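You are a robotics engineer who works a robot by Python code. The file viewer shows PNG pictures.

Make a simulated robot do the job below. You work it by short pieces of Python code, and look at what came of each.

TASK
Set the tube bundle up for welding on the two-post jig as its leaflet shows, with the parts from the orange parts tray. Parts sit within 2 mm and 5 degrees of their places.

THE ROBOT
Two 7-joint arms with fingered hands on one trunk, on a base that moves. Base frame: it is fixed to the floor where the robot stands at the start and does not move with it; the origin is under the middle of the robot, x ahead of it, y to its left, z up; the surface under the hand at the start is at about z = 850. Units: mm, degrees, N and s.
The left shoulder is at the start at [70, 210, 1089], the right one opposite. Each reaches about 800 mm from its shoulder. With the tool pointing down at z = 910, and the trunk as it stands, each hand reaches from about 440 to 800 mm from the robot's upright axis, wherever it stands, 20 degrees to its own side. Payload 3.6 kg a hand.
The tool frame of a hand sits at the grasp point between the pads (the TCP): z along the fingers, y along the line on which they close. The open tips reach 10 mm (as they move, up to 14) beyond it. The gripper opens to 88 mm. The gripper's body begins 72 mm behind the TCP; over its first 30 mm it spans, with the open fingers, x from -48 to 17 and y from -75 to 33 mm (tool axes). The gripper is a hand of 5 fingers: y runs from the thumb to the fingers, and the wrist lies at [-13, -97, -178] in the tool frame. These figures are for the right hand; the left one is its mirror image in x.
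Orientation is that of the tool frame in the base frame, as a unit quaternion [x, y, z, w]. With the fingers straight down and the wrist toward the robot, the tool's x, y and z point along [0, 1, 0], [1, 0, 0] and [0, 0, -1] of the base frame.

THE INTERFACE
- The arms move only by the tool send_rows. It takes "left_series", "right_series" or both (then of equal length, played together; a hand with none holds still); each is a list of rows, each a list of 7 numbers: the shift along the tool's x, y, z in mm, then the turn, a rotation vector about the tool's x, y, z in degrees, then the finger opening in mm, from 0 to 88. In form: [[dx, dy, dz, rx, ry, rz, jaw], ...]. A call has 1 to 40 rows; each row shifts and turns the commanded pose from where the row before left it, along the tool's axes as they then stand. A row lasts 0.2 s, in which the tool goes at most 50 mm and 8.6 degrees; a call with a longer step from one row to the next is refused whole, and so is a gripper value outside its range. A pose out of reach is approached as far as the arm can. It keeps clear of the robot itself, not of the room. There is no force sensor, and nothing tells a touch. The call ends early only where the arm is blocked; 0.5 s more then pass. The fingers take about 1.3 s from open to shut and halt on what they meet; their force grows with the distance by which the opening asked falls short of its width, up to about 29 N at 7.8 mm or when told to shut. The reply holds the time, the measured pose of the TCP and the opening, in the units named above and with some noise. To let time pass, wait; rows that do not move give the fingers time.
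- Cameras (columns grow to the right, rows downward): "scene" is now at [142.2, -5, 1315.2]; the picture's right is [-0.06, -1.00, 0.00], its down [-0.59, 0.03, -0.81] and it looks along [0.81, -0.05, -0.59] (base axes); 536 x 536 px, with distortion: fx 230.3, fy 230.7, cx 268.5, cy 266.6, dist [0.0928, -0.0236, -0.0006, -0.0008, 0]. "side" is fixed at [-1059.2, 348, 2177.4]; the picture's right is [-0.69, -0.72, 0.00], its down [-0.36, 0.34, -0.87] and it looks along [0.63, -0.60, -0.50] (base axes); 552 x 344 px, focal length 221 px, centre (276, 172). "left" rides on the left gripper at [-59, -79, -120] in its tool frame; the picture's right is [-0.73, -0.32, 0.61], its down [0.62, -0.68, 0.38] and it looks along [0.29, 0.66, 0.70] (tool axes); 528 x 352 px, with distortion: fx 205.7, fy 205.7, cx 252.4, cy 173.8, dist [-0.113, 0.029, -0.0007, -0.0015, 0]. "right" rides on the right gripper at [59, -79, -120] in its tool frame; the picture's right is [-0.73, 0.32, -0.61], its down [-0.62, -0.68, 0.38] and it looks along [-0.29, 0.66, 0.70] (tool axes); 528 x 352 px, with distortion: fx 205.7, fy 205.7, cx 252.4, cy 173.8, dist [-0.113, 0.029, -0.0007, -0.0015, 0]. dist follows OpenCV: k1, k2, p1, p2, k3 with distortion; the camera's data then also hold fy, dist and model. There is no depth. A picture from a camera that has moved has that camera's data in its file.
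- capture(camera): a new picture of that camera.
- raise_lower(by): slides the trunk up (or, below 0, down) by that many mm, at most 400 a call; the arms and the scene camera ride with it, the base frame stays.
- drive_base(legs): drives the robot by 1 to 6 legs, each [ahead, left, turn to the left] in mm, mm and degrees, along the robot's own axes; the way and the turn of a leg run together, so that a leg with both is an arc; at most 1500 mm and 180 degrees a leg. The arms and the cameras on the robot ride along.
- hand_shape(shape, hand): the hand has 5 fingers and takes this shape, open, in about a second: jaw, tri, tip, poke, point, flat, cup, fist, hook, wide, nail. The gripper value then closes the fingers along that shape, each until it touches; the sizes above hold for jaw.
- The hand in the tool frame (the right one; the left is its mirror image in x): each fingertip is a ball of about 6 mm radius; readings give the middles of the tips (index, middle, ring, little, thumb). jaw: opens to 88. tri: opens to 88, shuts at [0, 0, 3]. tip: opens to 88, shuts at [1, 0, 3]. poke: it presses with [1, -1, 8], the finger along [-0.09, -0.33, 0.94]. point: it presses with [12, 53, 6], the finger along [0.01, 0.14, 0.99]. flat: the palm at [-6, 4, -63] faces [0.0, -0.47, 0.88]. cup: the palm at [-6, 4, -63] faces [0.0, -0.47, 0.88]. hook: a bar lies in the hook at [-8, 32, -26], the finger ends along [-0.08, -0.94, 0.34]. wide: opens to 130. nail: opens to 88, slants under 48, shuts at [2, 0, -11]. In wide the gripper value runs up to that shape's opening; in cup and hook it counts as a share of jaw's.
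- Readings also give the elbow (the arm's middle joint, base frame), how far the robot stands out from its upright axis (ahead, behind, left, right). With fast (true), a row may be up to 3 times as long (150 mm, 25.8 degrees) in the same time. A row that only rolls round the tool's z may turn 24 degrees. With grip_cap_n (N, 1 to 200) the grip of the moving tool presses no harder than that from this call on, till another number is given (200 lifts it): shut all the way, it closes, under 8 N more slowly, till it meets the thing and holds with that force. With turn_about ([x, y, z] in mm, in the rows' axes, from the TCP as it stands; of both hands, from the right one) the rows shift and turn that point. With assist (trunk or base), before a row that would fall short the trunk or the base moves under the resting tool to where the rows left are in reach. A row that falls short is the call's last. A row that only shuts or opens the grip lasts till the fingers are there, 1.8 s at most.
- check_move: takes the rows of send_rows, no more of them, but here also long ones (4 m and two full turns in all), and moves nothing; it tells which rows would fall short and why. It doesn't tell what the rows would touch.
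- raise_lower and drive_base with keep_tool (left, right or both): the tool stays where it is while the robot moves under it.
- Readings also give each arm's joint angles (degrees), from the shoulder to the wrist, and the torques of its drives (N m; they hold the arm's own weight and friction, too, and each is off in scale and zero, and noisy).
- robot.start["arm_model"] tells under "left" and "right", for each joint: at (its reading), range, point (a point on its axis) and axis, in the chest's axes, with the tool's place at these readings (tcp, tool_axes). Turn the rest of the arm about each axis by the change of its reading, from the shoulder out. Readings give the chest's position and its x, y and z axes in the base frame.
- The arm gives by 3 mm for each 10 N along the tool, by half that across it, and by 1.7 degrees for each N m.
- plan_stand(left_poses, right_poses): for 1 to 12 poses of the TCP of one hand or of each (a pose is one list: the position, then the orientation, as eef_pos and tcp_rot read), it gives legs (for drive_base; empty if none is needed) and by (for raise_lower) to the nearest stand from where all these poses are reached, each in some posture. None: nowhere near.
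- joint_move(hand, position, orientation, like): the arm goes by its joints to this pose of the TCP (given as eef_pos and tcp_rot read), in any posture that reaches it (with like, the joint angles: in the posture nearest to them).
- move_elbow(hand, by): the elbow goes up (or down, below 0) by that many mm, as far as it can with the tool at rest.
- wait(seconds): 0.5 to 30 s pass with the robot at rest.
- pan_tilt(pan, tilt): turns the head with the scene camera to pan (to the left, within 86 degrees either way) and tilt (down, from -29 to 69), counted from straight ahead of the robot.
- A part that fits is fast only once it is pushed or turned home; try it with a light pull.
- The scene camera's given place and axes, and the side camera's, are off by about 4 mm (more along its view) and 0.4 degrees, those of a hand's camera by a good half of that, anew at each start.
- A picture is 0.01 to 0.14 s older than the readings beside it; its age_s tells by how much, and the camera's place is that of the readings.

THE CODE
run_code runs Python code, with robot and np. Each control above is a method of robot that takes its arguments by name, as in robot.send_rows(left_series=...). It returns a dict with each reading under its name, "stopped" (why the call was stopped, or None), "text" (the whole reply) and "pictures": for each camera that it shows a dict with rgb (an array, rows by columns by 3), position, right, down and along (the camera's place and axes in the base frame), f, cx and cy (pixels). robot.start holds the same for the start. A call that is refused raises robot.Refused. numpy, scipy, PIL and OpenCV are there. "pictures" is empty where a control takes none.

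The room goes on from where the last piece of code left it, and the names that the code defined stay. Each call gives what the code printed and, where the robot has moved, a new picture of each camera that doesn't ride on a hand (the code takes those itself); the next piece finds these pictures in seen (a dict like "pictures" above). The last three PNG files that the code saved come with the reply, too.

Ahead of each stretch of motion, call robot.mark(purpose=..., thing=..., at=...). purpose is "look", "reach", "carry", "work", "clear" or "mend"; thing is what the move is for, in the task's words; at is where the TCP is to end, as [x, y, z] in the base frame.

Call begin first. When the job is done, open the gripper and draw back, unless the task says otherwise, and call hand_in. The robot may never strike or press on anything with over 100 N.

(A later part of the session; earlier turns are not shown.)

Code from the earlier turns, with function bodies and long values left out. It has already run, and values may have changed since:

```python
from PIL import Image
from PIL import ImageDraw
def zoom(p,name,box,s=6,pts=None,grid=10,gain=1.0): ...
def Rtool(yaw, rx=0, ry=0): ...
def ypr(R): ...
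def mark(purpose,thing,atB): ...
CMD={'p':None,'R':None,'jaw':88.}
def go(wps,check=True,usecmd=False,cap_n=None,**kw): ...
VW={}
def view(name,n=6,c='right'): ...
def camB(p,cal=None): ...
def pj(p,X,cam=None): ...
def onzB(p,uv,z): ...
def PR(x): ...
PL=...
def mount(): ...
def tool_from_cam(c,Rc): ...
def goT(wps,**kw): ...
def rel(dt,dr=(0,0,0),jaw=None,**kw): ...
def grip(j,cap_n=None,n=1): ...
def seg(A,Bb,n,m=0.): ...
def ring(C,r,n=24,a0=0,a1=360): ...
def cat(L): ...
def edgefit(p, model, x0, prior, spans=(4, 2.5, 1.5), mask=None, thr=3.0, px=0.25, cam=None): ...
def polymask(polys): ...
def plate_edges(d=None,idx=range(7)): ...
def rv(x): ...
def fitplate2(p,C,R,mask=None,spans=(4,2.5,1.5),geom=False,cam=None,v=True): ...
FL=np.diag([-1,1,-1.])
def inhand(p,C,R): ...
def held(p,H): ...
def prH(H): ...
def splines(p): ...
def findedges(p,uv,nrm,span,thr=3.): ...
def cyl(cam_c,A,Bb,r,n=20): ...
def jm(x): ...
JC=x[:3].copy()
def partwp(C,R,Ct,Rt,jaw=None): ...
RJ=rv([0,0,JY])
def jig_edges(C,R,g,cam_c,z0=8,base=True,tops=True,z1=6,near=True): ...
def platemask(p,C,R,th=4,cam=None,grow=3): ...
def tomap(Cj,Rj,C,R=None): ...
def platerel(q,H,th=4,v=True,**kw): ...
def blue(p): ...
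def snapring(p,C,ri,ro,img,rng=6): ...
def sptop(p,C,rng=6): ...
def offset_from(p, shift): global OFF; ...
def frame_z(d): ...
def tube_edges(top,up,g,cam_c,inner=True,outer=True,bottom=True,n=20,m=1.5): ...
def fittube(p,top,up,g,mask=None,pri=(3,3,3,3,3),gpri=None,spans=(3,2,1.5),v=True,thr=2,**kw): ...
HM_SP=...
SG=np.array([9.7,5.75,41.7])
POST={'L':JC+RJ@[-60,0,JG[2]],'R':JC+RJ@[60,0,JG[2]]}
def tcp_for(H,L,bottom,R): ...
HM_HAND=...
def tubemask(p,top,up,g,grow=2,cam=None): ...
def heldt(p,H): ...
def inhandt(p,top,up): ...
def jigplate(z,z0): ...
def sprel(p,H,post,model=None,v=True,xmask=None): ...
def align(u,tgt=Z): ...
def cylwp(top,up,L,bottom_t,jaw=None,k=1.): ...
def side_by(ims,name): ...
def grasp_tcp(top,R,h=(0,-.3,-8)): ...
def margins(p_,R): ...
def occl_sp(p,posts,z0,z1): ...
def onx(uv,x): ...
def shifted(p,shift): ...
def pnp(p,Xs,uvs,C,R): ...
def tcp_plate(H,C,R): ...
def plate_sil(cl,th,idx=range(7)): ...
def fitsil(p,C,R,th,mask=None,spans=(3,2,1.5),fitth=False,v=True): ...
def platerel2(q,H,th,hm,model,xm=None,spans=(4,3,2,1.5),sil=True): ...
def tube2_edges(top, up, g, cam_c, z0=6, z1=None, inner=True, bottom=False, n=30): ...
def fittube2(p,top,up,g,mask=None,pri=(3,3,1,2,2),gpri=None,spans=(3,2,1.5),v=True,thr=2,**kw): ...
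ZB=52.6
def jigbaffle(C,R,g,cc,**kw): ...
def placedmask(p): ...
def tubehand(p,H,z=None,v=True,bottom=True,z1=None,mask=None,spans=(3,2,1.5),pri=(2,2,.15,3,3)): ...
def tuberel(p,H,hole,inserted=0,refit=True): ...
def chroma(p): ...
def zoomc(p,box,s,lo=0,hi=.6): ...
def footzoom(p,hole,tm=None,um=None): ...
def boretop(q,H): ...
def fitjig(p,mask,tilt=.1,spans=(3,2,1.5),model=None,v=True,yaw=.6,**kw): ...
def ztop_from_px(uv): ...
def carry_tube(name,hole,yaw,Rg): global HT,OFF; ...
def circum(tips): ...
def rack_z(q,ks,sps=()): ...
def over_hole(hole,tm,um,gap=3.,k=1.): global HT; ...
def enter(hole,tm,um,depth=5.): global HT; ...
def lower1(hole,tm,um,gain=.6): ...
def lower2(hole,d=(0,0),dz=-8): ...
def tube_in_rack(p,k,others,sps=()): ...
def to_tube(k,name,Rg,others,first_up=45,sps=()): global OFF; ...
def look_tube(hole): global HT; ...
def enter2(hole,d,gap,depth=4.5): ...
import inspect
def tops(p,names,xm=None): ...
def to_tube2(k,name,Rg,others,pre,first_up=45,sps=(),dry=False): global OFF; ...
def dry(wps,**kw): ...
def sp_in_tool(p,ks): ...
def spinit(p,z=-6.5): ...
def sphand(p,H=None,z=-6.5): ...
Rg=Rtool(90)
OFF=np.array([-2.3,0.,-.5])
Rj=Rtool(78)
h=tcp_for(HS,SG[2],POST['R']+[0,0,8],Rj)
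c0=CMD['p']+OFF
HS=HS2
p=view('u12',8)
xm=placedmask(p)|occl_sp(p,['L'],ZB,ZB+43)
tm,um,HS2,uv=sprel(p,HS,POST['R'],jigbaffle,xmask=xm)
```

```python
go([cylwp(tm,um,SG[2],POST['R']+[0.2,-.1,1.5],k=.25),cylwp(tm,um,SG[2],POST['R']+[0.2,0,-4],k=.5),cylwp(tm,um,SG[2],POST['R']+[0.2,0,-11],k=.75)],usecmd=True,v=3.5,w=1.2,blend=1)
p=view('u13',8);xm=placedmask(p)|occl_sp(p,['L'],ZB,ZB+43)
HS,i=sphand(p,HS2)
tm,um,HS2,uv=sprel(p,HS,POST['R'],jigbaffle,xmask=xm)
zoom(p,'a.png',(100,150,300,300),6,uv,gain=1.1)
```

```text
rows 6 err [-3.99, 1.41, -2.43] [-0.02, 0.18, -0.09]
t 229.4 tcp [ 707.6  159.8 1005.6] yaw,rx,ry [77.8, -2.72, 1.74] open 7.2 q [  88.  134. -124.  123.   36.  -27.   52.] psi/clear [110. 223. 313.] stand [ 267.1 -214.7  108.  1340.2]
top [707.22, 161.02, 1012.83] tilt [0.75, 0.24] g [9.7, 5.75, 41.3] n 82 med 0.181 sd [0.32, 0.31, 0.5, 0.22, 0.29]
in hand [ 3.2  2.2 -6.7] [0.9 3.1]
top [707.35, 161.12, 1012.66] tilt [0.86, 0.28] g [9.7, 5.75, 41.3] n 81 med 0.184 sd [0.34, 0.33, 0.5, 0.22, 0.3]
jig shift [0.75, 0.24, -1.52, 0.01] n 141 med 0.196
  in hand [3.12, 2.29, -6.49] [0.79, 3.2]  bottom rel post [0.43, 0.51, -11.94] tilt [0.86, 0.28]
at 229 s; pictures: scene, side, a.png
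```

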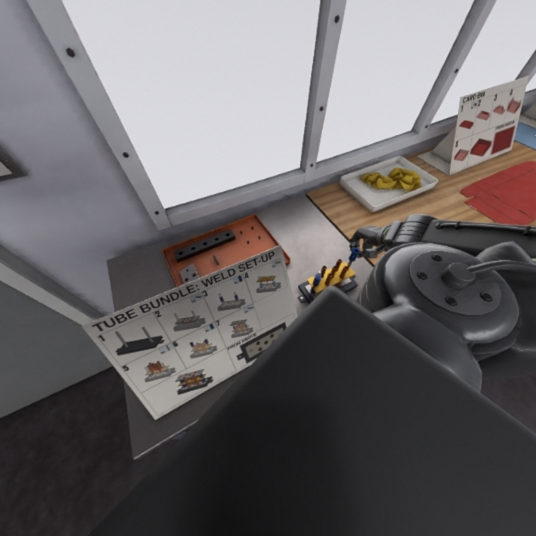

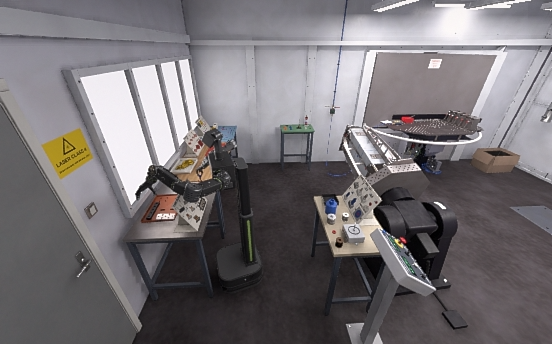

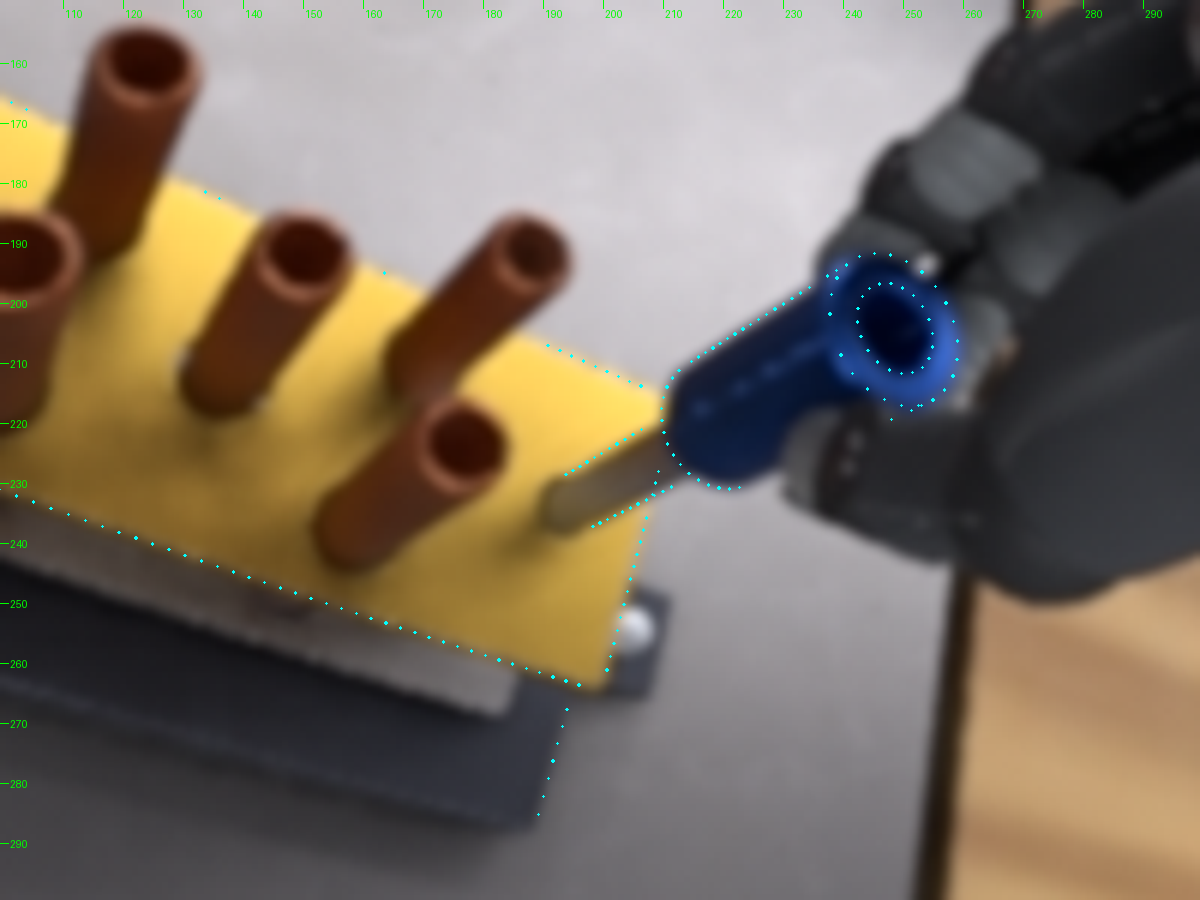

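```python
c=CMD['p'];go([(c+[-.5,-.4,-49.5],CMD['R'],None)],usecmd=True,v=14)
p=view('u14',6)
mark('clear','spacer',CMD['p']+OFF)
grip(32)
p2=view('u15',8)
side_by([zoom(p,None,(140,150,300,290),5,gain=1.2),zoom(p2,None,(140,150,300,290),5,gain=1.2,pts=pj(p2,ring(POST['R']*[1,1,0]+[0,0,JC[2]+ZB+43],9.7,24)[0]))],'a.png')
```

```text
rows 6 err [-4.25, -0.97, -1.23] [-0.02, 0.18, -0.09]
t 230.9 tcp [706.9 157.  957.3] yaw,rx,ry [77.8, -2.72, 1.74] open 8.4 q [  98.  133. -135.  118.   29.  -26.   52.] psi/clear [109. 210. 313.] stand [ 265.9 -216.2  108.  1338.8]
t 232.6 tcp [707.6 157.8 956.3] yaw,rx,ry [77.8, -2.72, 1.74] open 32.0 q [  98.  133. -135.  118.   29.  -26.   52.] psi/clear [109. 210. 313.] stand [ 265.9 -216.4  108.  1338.8]
[[6.4, 22.1, 2.5], [-8.3, 21.9, 2.6], [-21.3, -6.4, -47.1], [-31.4, -6.7, -53.4], [0.7, -22.8, 3.1]]
at 233 s; pictures: scene, side, a.png
```

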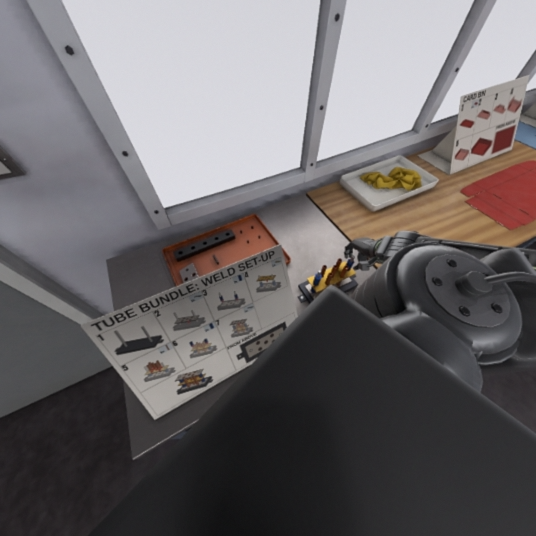

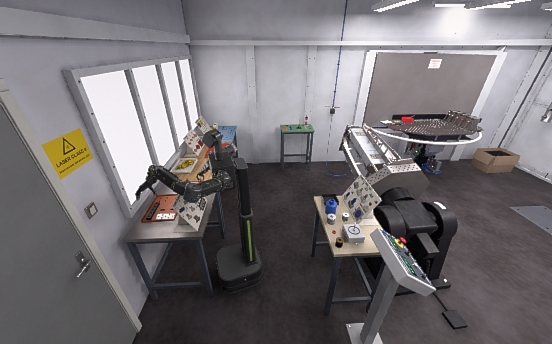

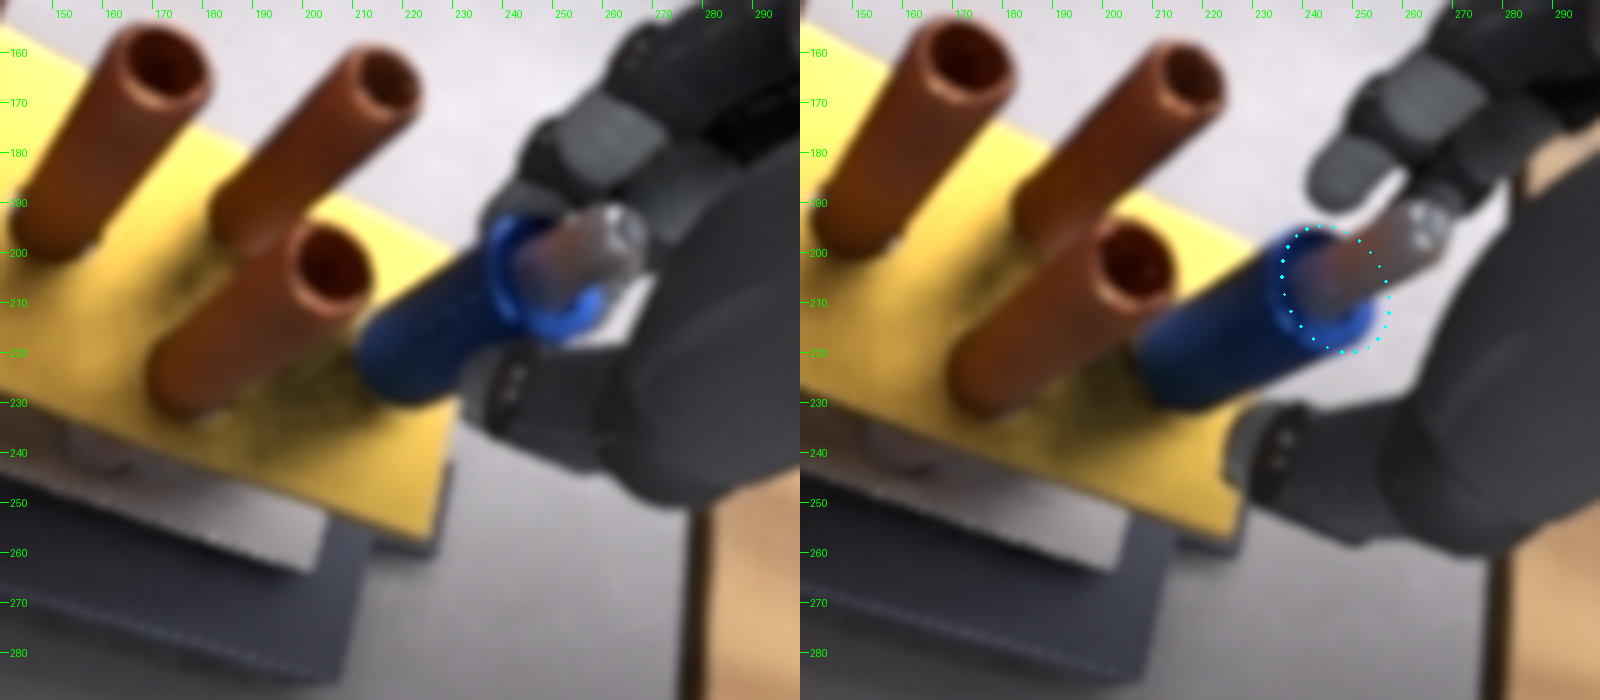

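```python
ks=['p0','p1','p2']+['b%d'%i for i in range(1,8)]+['j%d'%i for i in range(1,6)]+['y%d'%i for i in range(1,14)]
for k in ks:
    q=VW[k];print(k,q['tcp'][0].round(1),np.round(ypr(q['tcp'][1]),1),q.get('open'),np.array(q['tips']).round().astype(int).tolist() if 'tips' in q else None)
def sheet(ks,name,box=(60,60,400,330),s=1.4,n=4,gain=1.3):
    ims=[zoom(VW[k],None,box,s,gain=gain,grid=0) for k in ks];w,h=ims[0].size
    im=Image.new('RGB',(w*n,h*((len(ims)+n-1)//n)))
    for j,i_ in enumerate(ims):
        ImageDraw.Draw(i_).text((4,4),ks[j],fill=(0,255,0));im.paste(i_,(w*(j%n),h*(j//n)))
    im.save(name)
sheet(ks[:15],'a.png');sheet(ks[15:],'b.png');print(PL)
```

```text
Traceback (most recent call last):
  File "code141", line 3, in <module>
    q=VW[k];print(k,q['tcp'][0].round(1),np.round(ypr(q['tcp'][1]),1),q.get('open'),np.array(q['tips']).round().astype(int).tolist() if 'tips' in q else None)
                    ~^^^^^^^
KeyError: 'tcp'
at 233 s; pictures: none, as the robot has not moved
```

```python
for k in ks:
    q=VW[k]
    t_,Rt=tool_from_cam(*camB(q))
    print(k,t_.round(1),np.round(ypr(Rt),1),q.get('open'),np.array(q['tips']).round().astype(int).tolist() if 'tips' in q else None)
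def sheet(ks,name,box=(60,60,400,330),s=1.4,n=4,gain=1.3):
    ims=[zoom(VW[k],None,box,s,gain=gain,grid=0) for k in ks];w,h=ims[0].size
    im=Image.new('RGB',(w*n,h*((len(ims)+n-1)//n)))
    for j,i_ in enumerate(ims):
        ImageDraw.Draw(i_).text((4,4),ks[j],fill=(0,255,0));im.paste(i_,(w*(j%n),h*(j//n)))
    im.save(name)
sheet(ks[:15],'a.png');sheet(ks[15:],'b.png');print(PL)
```

```text
p0 [ 238.3  121.9 1124.4] [41. -0. -0.] None None
p1 [ 510.7   50.4 1124.1] [90.9  0.  -0. ] None None
p2 [ 417.2  346.1 1424.1] [121.2  -0.1  -0.1] None None
b1 [ 469.4  368.5 1078.2] [99.9  0.  -0.3] 77.8 [[5, 46, 3], [-9, 46, 3], [-23, 46, 0], [-36, 45, -15], [0, -45, 2]]
b2 [458.8 382.5 964.5] [93.  -0.2  0.1] 77.8 [[5, 46, 3], [-9, 46, 3], [-23, 46, 0], [-36, 45, -15], [0, -45, 2]]
b3 [448.2 357.2 896.5] [93.  -0.2  0.1] 77.1 [[5, 45, 4], [-8, 45, 3], [-23, 46, 0], [-36, 45, -15], [0, -45, 2]]
b4 [447.9 356.3 870.9] [93.1 -0.1  0. ] 71.9 [[6, 41, 4], [-9, 41, 3], [-23, 42, 0], [-36, 42, -14], [0, -42, 3]]
b5 [448.1 355.9 870.9] [93.2 -0.1  0. ] 49.1 [[5, 27, 4], [-9, 29, 2], [-23, 27, 0], [-37, 25, -11], [-1, -33, 3]]
b6 [ 648.6  319.8 1017.6] [90.2 -0.   0.2] 44.4 [[6, 28, 3], [-9, 29, 2], [-23, 27, 0], [-36, 23, -10], [-1, -33, 3]]
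b7 [ 651.8  320.1 1017.9] [89.8  0.1 -0.2] 44.4 [[6, 28, 3], [-9, 29, 2], [-23, 27, 0], [-36, 23, -10], [-1, -33, 3]]
j1 [ 638.9  231.9 1006.7] [89.8  0.1 -0.3] 44.7 [[6, 28, 3], [-9, 28, 3], [-23, 28, 0], [-36, 23, -10], [-1, -33, 3]]
j2 [639.9 160.6 992.4] [91.3 -0.1  0.4] 44.7 [[6, 28, 3], [-9, 28, 3], [-23, 28, 0], [-36, 23, -10], [-1, -33, 3]]
j3 [640.1 161.9 976.5] [91.4  0.2 -0.1] 44.7 [[6, 28, 3], [-9, 28, 3], [-23, 28, 0], [-36, 23, -10], [-1, -33, 3]]
j4 [639.6 160.5 876.9] [91.5  0.  -0.1] 44.4 [[6, 28, 3], [-9, 28, 3], [-23, 28, 0], [-36, 23, -10], [-1, -33, 3]]
j5 [639.4 160.5 876.3] [91.5  0.1 -0. ] 72.8 [[5, 41, 4], [-10, 42, 3], [-24, 41, 0], [-36, 41, -12], [0, -43, 3]]
y1 [377.8 436.7 986. ] [86.5  0.6  8.3] 81.4 [[5, 49, 2], [-10, 49, 4], [-22, 42, 2], [-37, 41, -12], [0, -50, 2]]
y2 [366.6 446.  895.4] [86.6  0.6  8.2] 62.8 [[6, 36, 4], [-9, 37, 4], [-23, 38, 0], [-37, 39, -12], [0, -37, 3]]
y3 [364.8 450.4 874.5] [86.2 -0.6  8.1] 62.7 [[6, 36, 4], [-10, 34, 3], [-23, 38, 0], [-37, 39, -12], [0, -39, 3]]
y4 [365.2 448.7 874.6] [86.3 -0.9  8. ] 58.8 [[5, 35, 4], [-10, 37, 2], [-23, 36, 0], [-35, 37, -11], [0, -35, 3]]
y5 [364.7 434.9 870.8] [86.5  0.4  8.1] 58.7 [[5, 35, 4], [-9, 35, 4], [-23, 36, 0], [-35, 37, -11], [0, -36, 2]]
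y6 [369.5 437.8 868. ] [88.   0.6  8.1] 58.7 [[5, 35, 4], [-9, 36, 3], [-23, 36, 0], [-35, 37, -11], [0, -36, 2]]
y7 [369.4 437.8 867.7] [88.   0.7  8.1] 43.3 [[5, 30, 3], [-10, 28, 3], [-24, 31, 0], [-36, 26, -11], [1, -28, 2]]
y8 [ 641.5  201.5 1009. ] [92.   3.7 -1. ] 41.1 [[6, 28, 3], [-8, 27, 4], [-24, 32, 1], [-35, 26, -9], [0, -28, 2]]
y9 [ 641.5  201.7 1008.9] [92.   3.8 -1. ] 41.1 [[6, 28, 3], [-8, 27, 4], [-24, 32, 1], [-35, 26, -9], [0, -28, 2]]
y10 [640.4 156.  990.2] [91.7 11.6 -9.1] 41.3 [[6, 28, 3], [-9, 26, 4], [-24, 32, 1], [-37, 27, -9], [0, -27, 3]]
y11 [639.6 154.8 969.8] [91.5 12.3 -9.8] 41.4 [[6, 28, 3], [-9, 26, 4], [-24, 31, 0], [-37, 27, -9], [0, -27, 3]]
y12 [639.5 156.  913.4] [91.6 12.2 -9.9] 41.2 [[6, 28, 3], [-9, 25, 3], [-24, 31, 0], [-37, 27, -9], [0, -27, 3]]
y13 [639.6 156.4 913.7] [91.6 12.2 -9.9] 76.6 [[5, 44, 4], [-9, 42, 3], [-22, 45, 0], [-37, 44, -14], [0, -45, 4]]
{'B': array([453.1, 357.4, 872.5,   3.2,   0.1,  -0.2]), 'Y': array([367.6, 447.6, 866.8,  -3.9,   7.8,  -1.2]), 'A': array([240.5, 367.8, 867. ,  90.5,  -1. , -18.9])}
at 233 s; pictures: a.png, b.png
```

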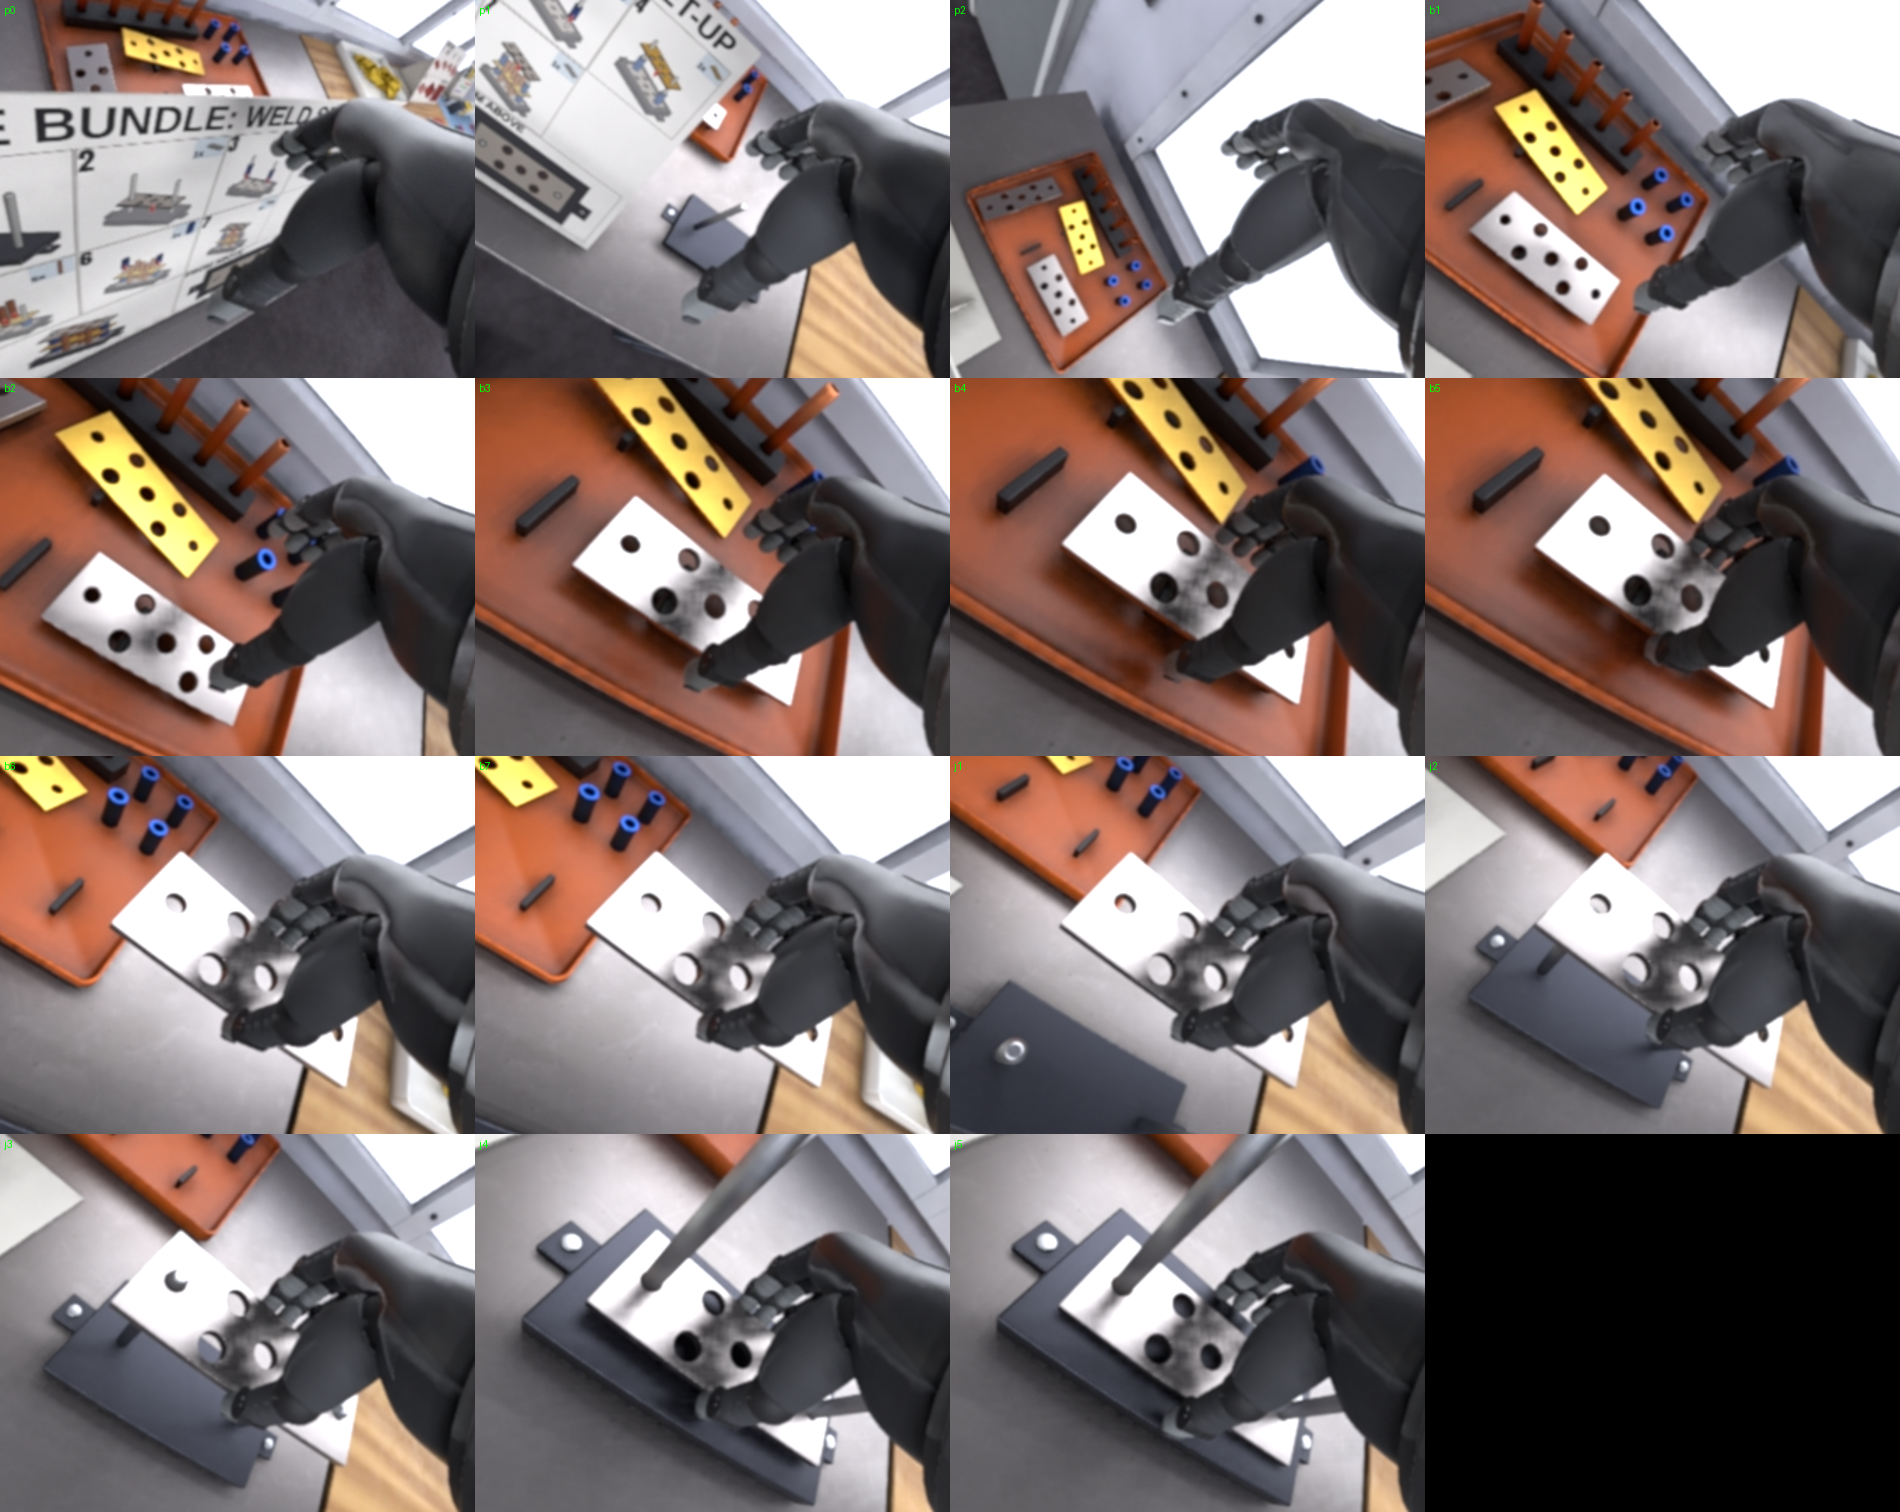

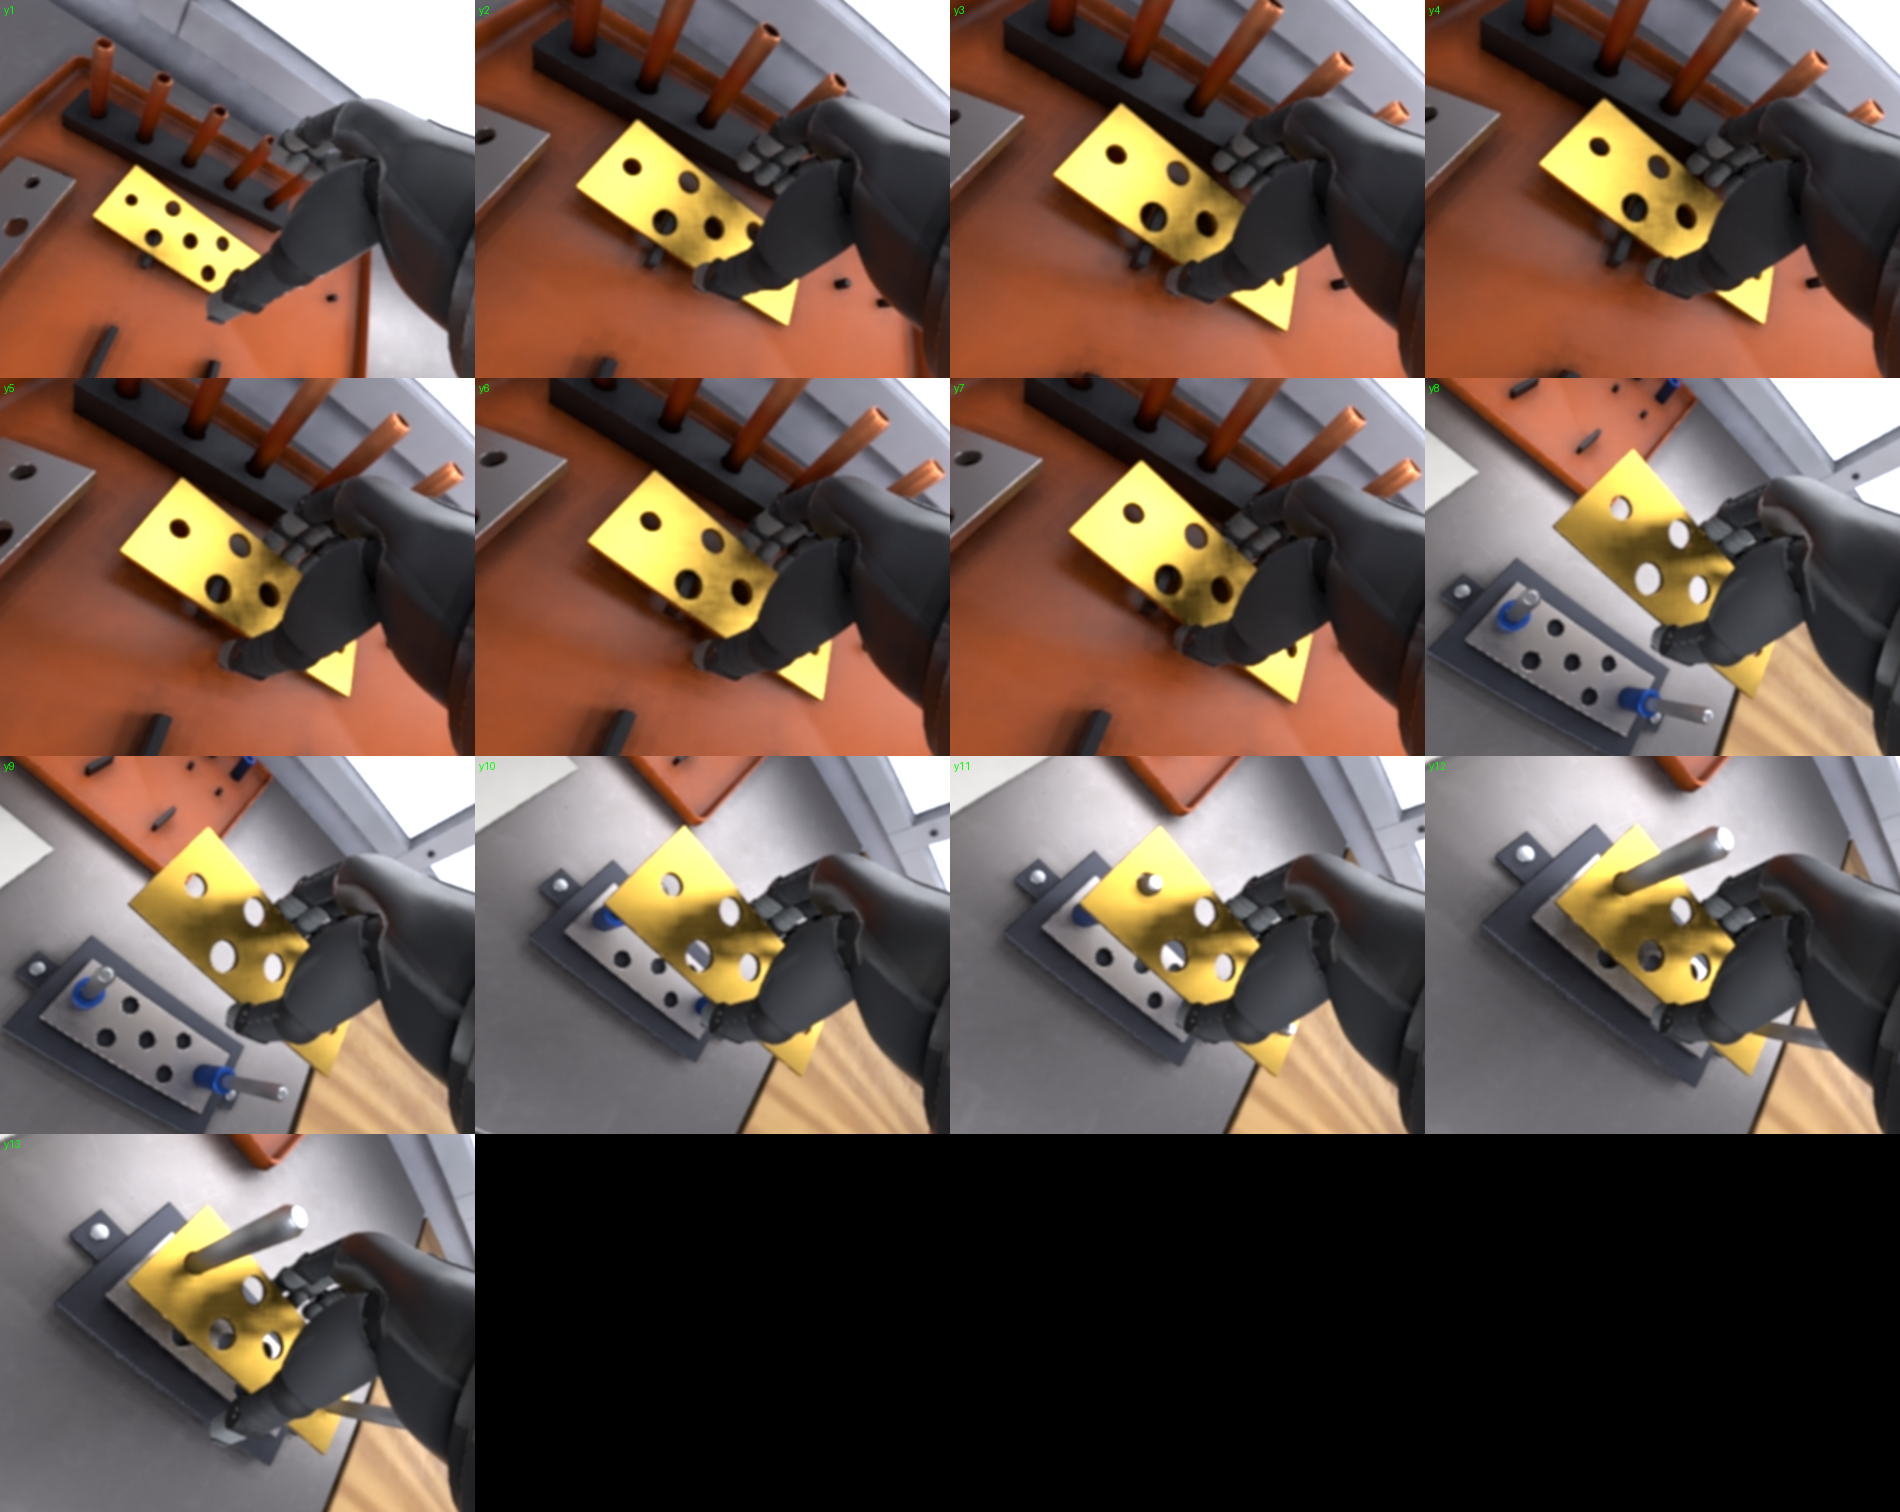

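```python
CA,RA=PR(PL['A'])
def drawA(q):
    X,T=plate_edges();return pj(q,X@RA.T+CA)
ims=[]
ims.append(zoom(VW['y1'],None,(0,80,170,260),5,drawA(VW['y1']),gain=1.6))
ims.append(zoom(VW['g1b'],None,(20,140,220,352),4.2,drawA(VW['g1b']),gain=2.2))
side_by(ims,'a.png')
side_by([zoom(VW['p2'],None,(60,155,180,230),8,drawA(VW['p2']),gain=1.5),zoom(VW['b1'],None,(10,50,150,170),6,drawA(VW['b1']),gain=1.5)],'b.png')
```

```text
at 233 s; pictures: a.png, b.png
```

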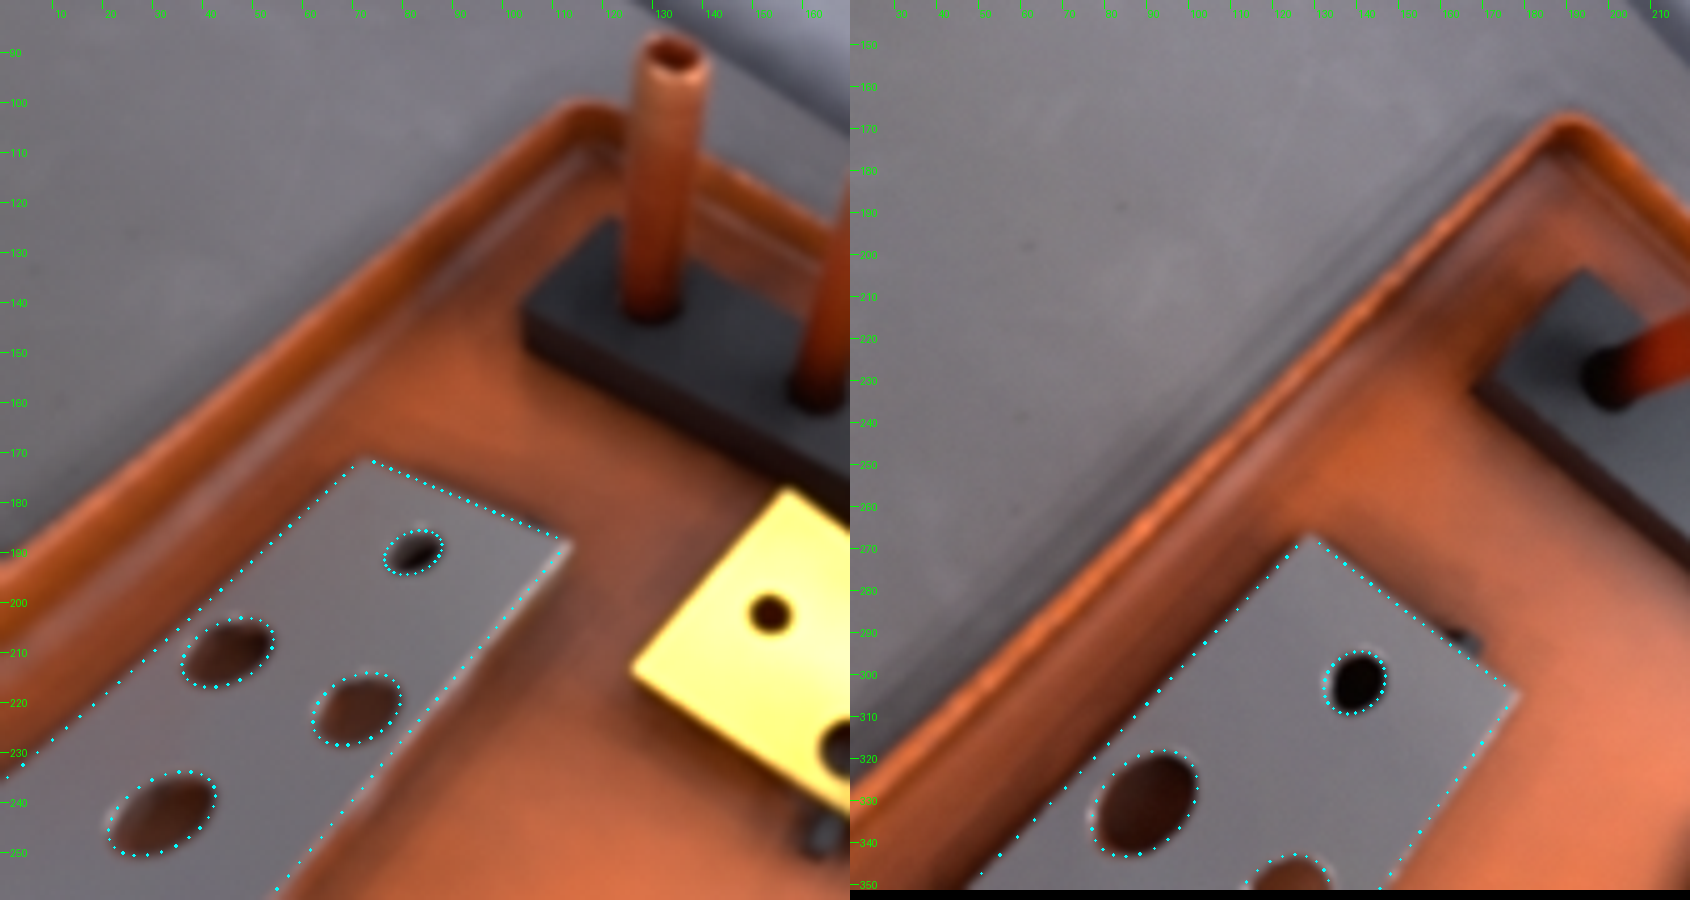

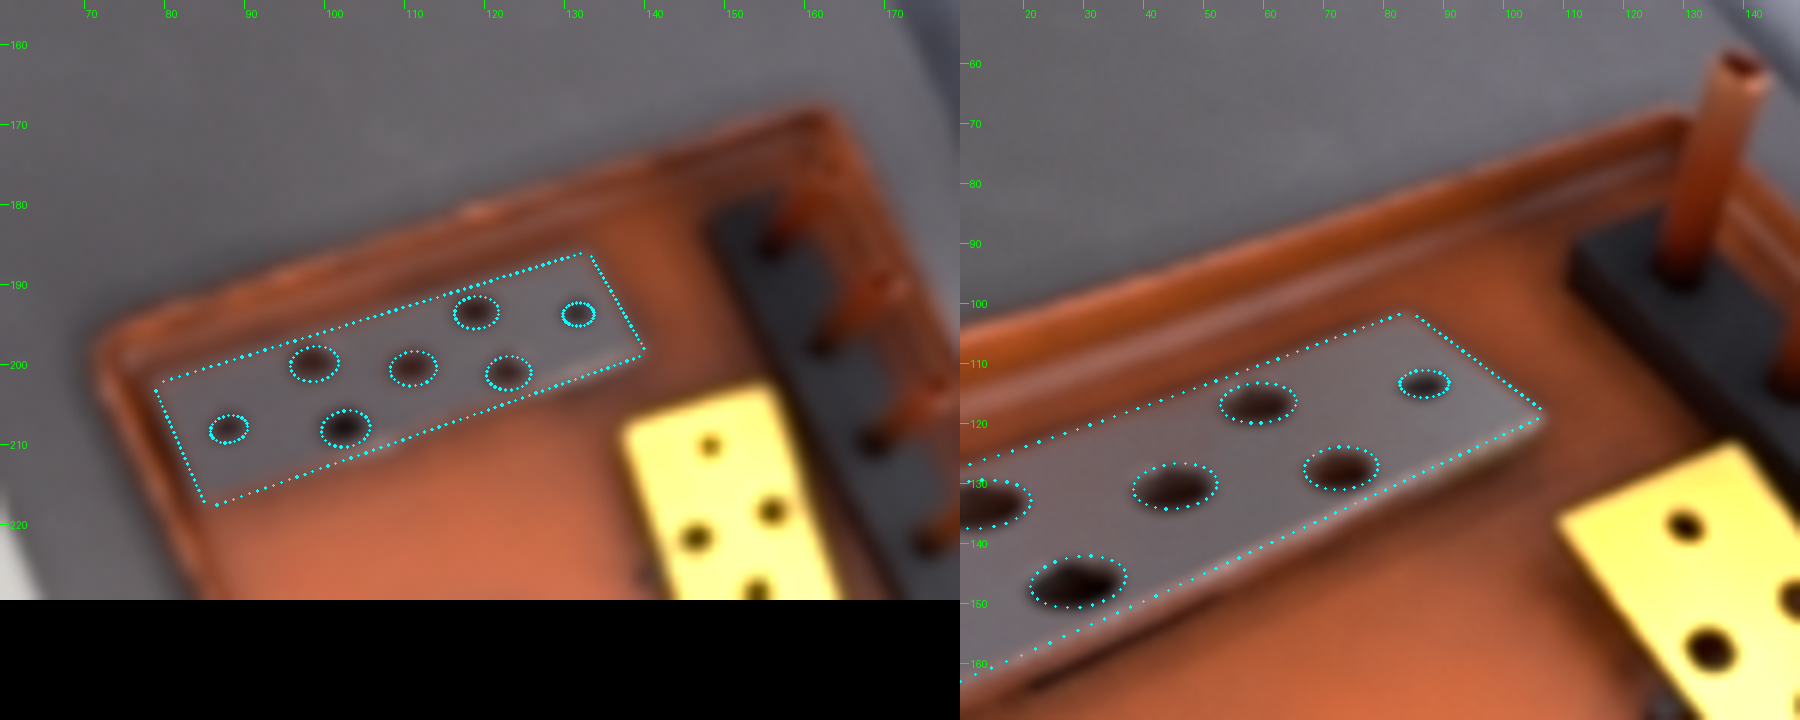

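```python
obs={'g1b':[(89,262.6),(55.7,294.8),(151,203.8)],'y1':[(20,178),(60,144.4),(100,110.4)],'b1':[(20,101),(70,86),(120,71)]}
for z in (862,866,870,874,878):
    print(z,{k:[onzB(VW[k],np.array(u_,float),z)[0][:2].round(1).tolist() for u_ in v_] for k,v_ in obs.items()})
print('inner top g1b',[onzB(VW['g1b'],np.array(u_,float),868)[0].round(1).tolist() for u_ in [(91.4,268.6),(58,301)]])
print('wall foot y1',[onzB(VW['y1'],np.array(u_,float),853.5)[0].round(1).tolist() for u_ in [(20,192),(60,156)]])
print('rest end g1b',[onzB(VW['g1b'],np.array(u_,float),z)[0].round(1).tolist() for u_ in [(163,290),(170,294)] for z in (853.5,866.5)])
print('plate corners',[(CA+RA@np.array(x,float)).round(1).tolist() for x in [(75,27,0),(75,27,-6),(-75,27,0),(-75,27,-6),(75,-27,0),(75,-27,-6),(-75,-27,0),(-75,-27,-6)]])
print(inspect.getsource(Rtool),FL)
```

```text
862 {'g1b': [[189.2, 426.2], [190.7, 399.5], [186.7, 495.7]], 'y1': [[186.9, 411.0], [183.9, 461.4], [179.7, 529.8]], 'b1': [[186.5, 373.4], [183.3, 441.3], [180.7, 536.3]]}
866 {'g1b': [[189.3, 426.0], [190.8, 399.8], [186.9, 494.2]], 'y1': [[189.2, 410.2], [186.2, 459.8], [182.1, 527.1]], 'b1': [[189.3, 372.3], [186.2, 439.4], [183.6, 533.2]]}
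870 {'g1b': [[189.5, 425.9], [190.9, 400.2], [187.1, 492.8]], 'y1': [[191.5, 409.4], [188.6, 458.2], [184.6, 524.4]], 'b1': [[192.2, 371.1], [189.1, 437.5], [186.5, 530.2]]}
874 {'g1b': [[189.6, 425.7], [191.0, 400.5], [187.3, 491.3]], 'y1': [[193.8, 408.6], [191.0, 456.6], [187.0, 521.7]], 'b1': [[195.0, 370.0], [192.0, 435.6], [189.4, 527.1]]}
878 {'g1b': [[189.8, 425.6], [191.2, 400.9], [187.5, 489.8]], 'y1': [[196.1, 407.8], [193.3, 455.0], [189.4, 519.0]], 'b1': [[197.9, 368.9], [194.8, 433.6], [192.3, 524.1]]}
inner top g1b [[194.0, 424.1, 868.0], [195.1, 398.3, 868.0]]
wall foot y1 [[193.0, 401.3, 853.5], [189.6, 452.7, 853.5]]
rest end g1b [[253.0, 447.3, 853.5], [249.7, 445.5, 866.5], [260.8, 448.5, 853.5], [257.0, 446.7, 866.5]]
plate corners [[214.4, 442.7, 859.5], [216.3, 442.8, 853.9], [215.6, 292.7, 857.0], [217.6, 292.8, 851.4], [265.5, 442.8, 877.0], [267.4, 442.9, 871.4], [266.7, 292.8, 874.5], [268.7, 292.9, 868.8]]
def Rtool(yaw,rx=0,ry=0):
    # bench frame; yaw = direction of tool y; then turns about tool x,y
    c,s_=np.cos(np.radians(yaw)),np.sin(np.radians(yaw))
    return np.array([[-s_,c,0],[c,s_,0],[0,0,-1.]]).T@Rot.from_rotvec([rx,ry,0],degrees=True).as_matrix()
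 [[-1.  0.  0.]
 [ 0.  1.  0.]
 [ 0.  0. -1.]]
at 233 s; pictures: none, as the robot has not moved
```

```python
def toolgrid(q,x,ys,zs):
    t_,Rt=tool_from_cam(*camB(q));return pj(q,np.array([[x,y,z] for y in ys for z in zs],float)@Rt.T+t_)
def gridzoom(k,box,s,x,ys,zs,gain=1.8):
    q=VW[k];im=zoom(q,None,box,s,gain=gain);d=ImageDraw.Draw(im)
    def P(u): return [((a-box[0]+.5)*s,(b-box[1]+.5)*s) for a,b in u]
    for y in ys:
        u=P(toolgrid(q,x,[y],zs));d.line(u,fill=(0,255,255));d.text(u[0],'y%d'%y,fill=(0,255,255))
    for z in zs:
        u=P(toolgrid(q,x,ys,[z]));d.line(u,fill=(255,0,255));d.text(u[-1],'z%d'%z,fill=(255,0,255))
    t_,Rt=tool_from_cam(*camB(q))
    for a,b in P(pj(q,q['tips']@Rt.T+t_)): d.ellipse([a-3,b-3,a+3,b+3],fill=(255,255,0))
    return im
side_by([gridzoom(k,(235,115,345,215),8,5,[30,40,50,60],[10,0,-10,-20,-30,-40,-50]) for k in ('b4','y2')],'a.png')
side_by([gridzoom(k,(200,205,300,295),8,0,[-30,-40,-50,-60],[10,0,-10,-20,-30,-40]) for k in ('b4','b5')],'b.png')
```

```text
at 233 s; pictures: a.png, b.png
```

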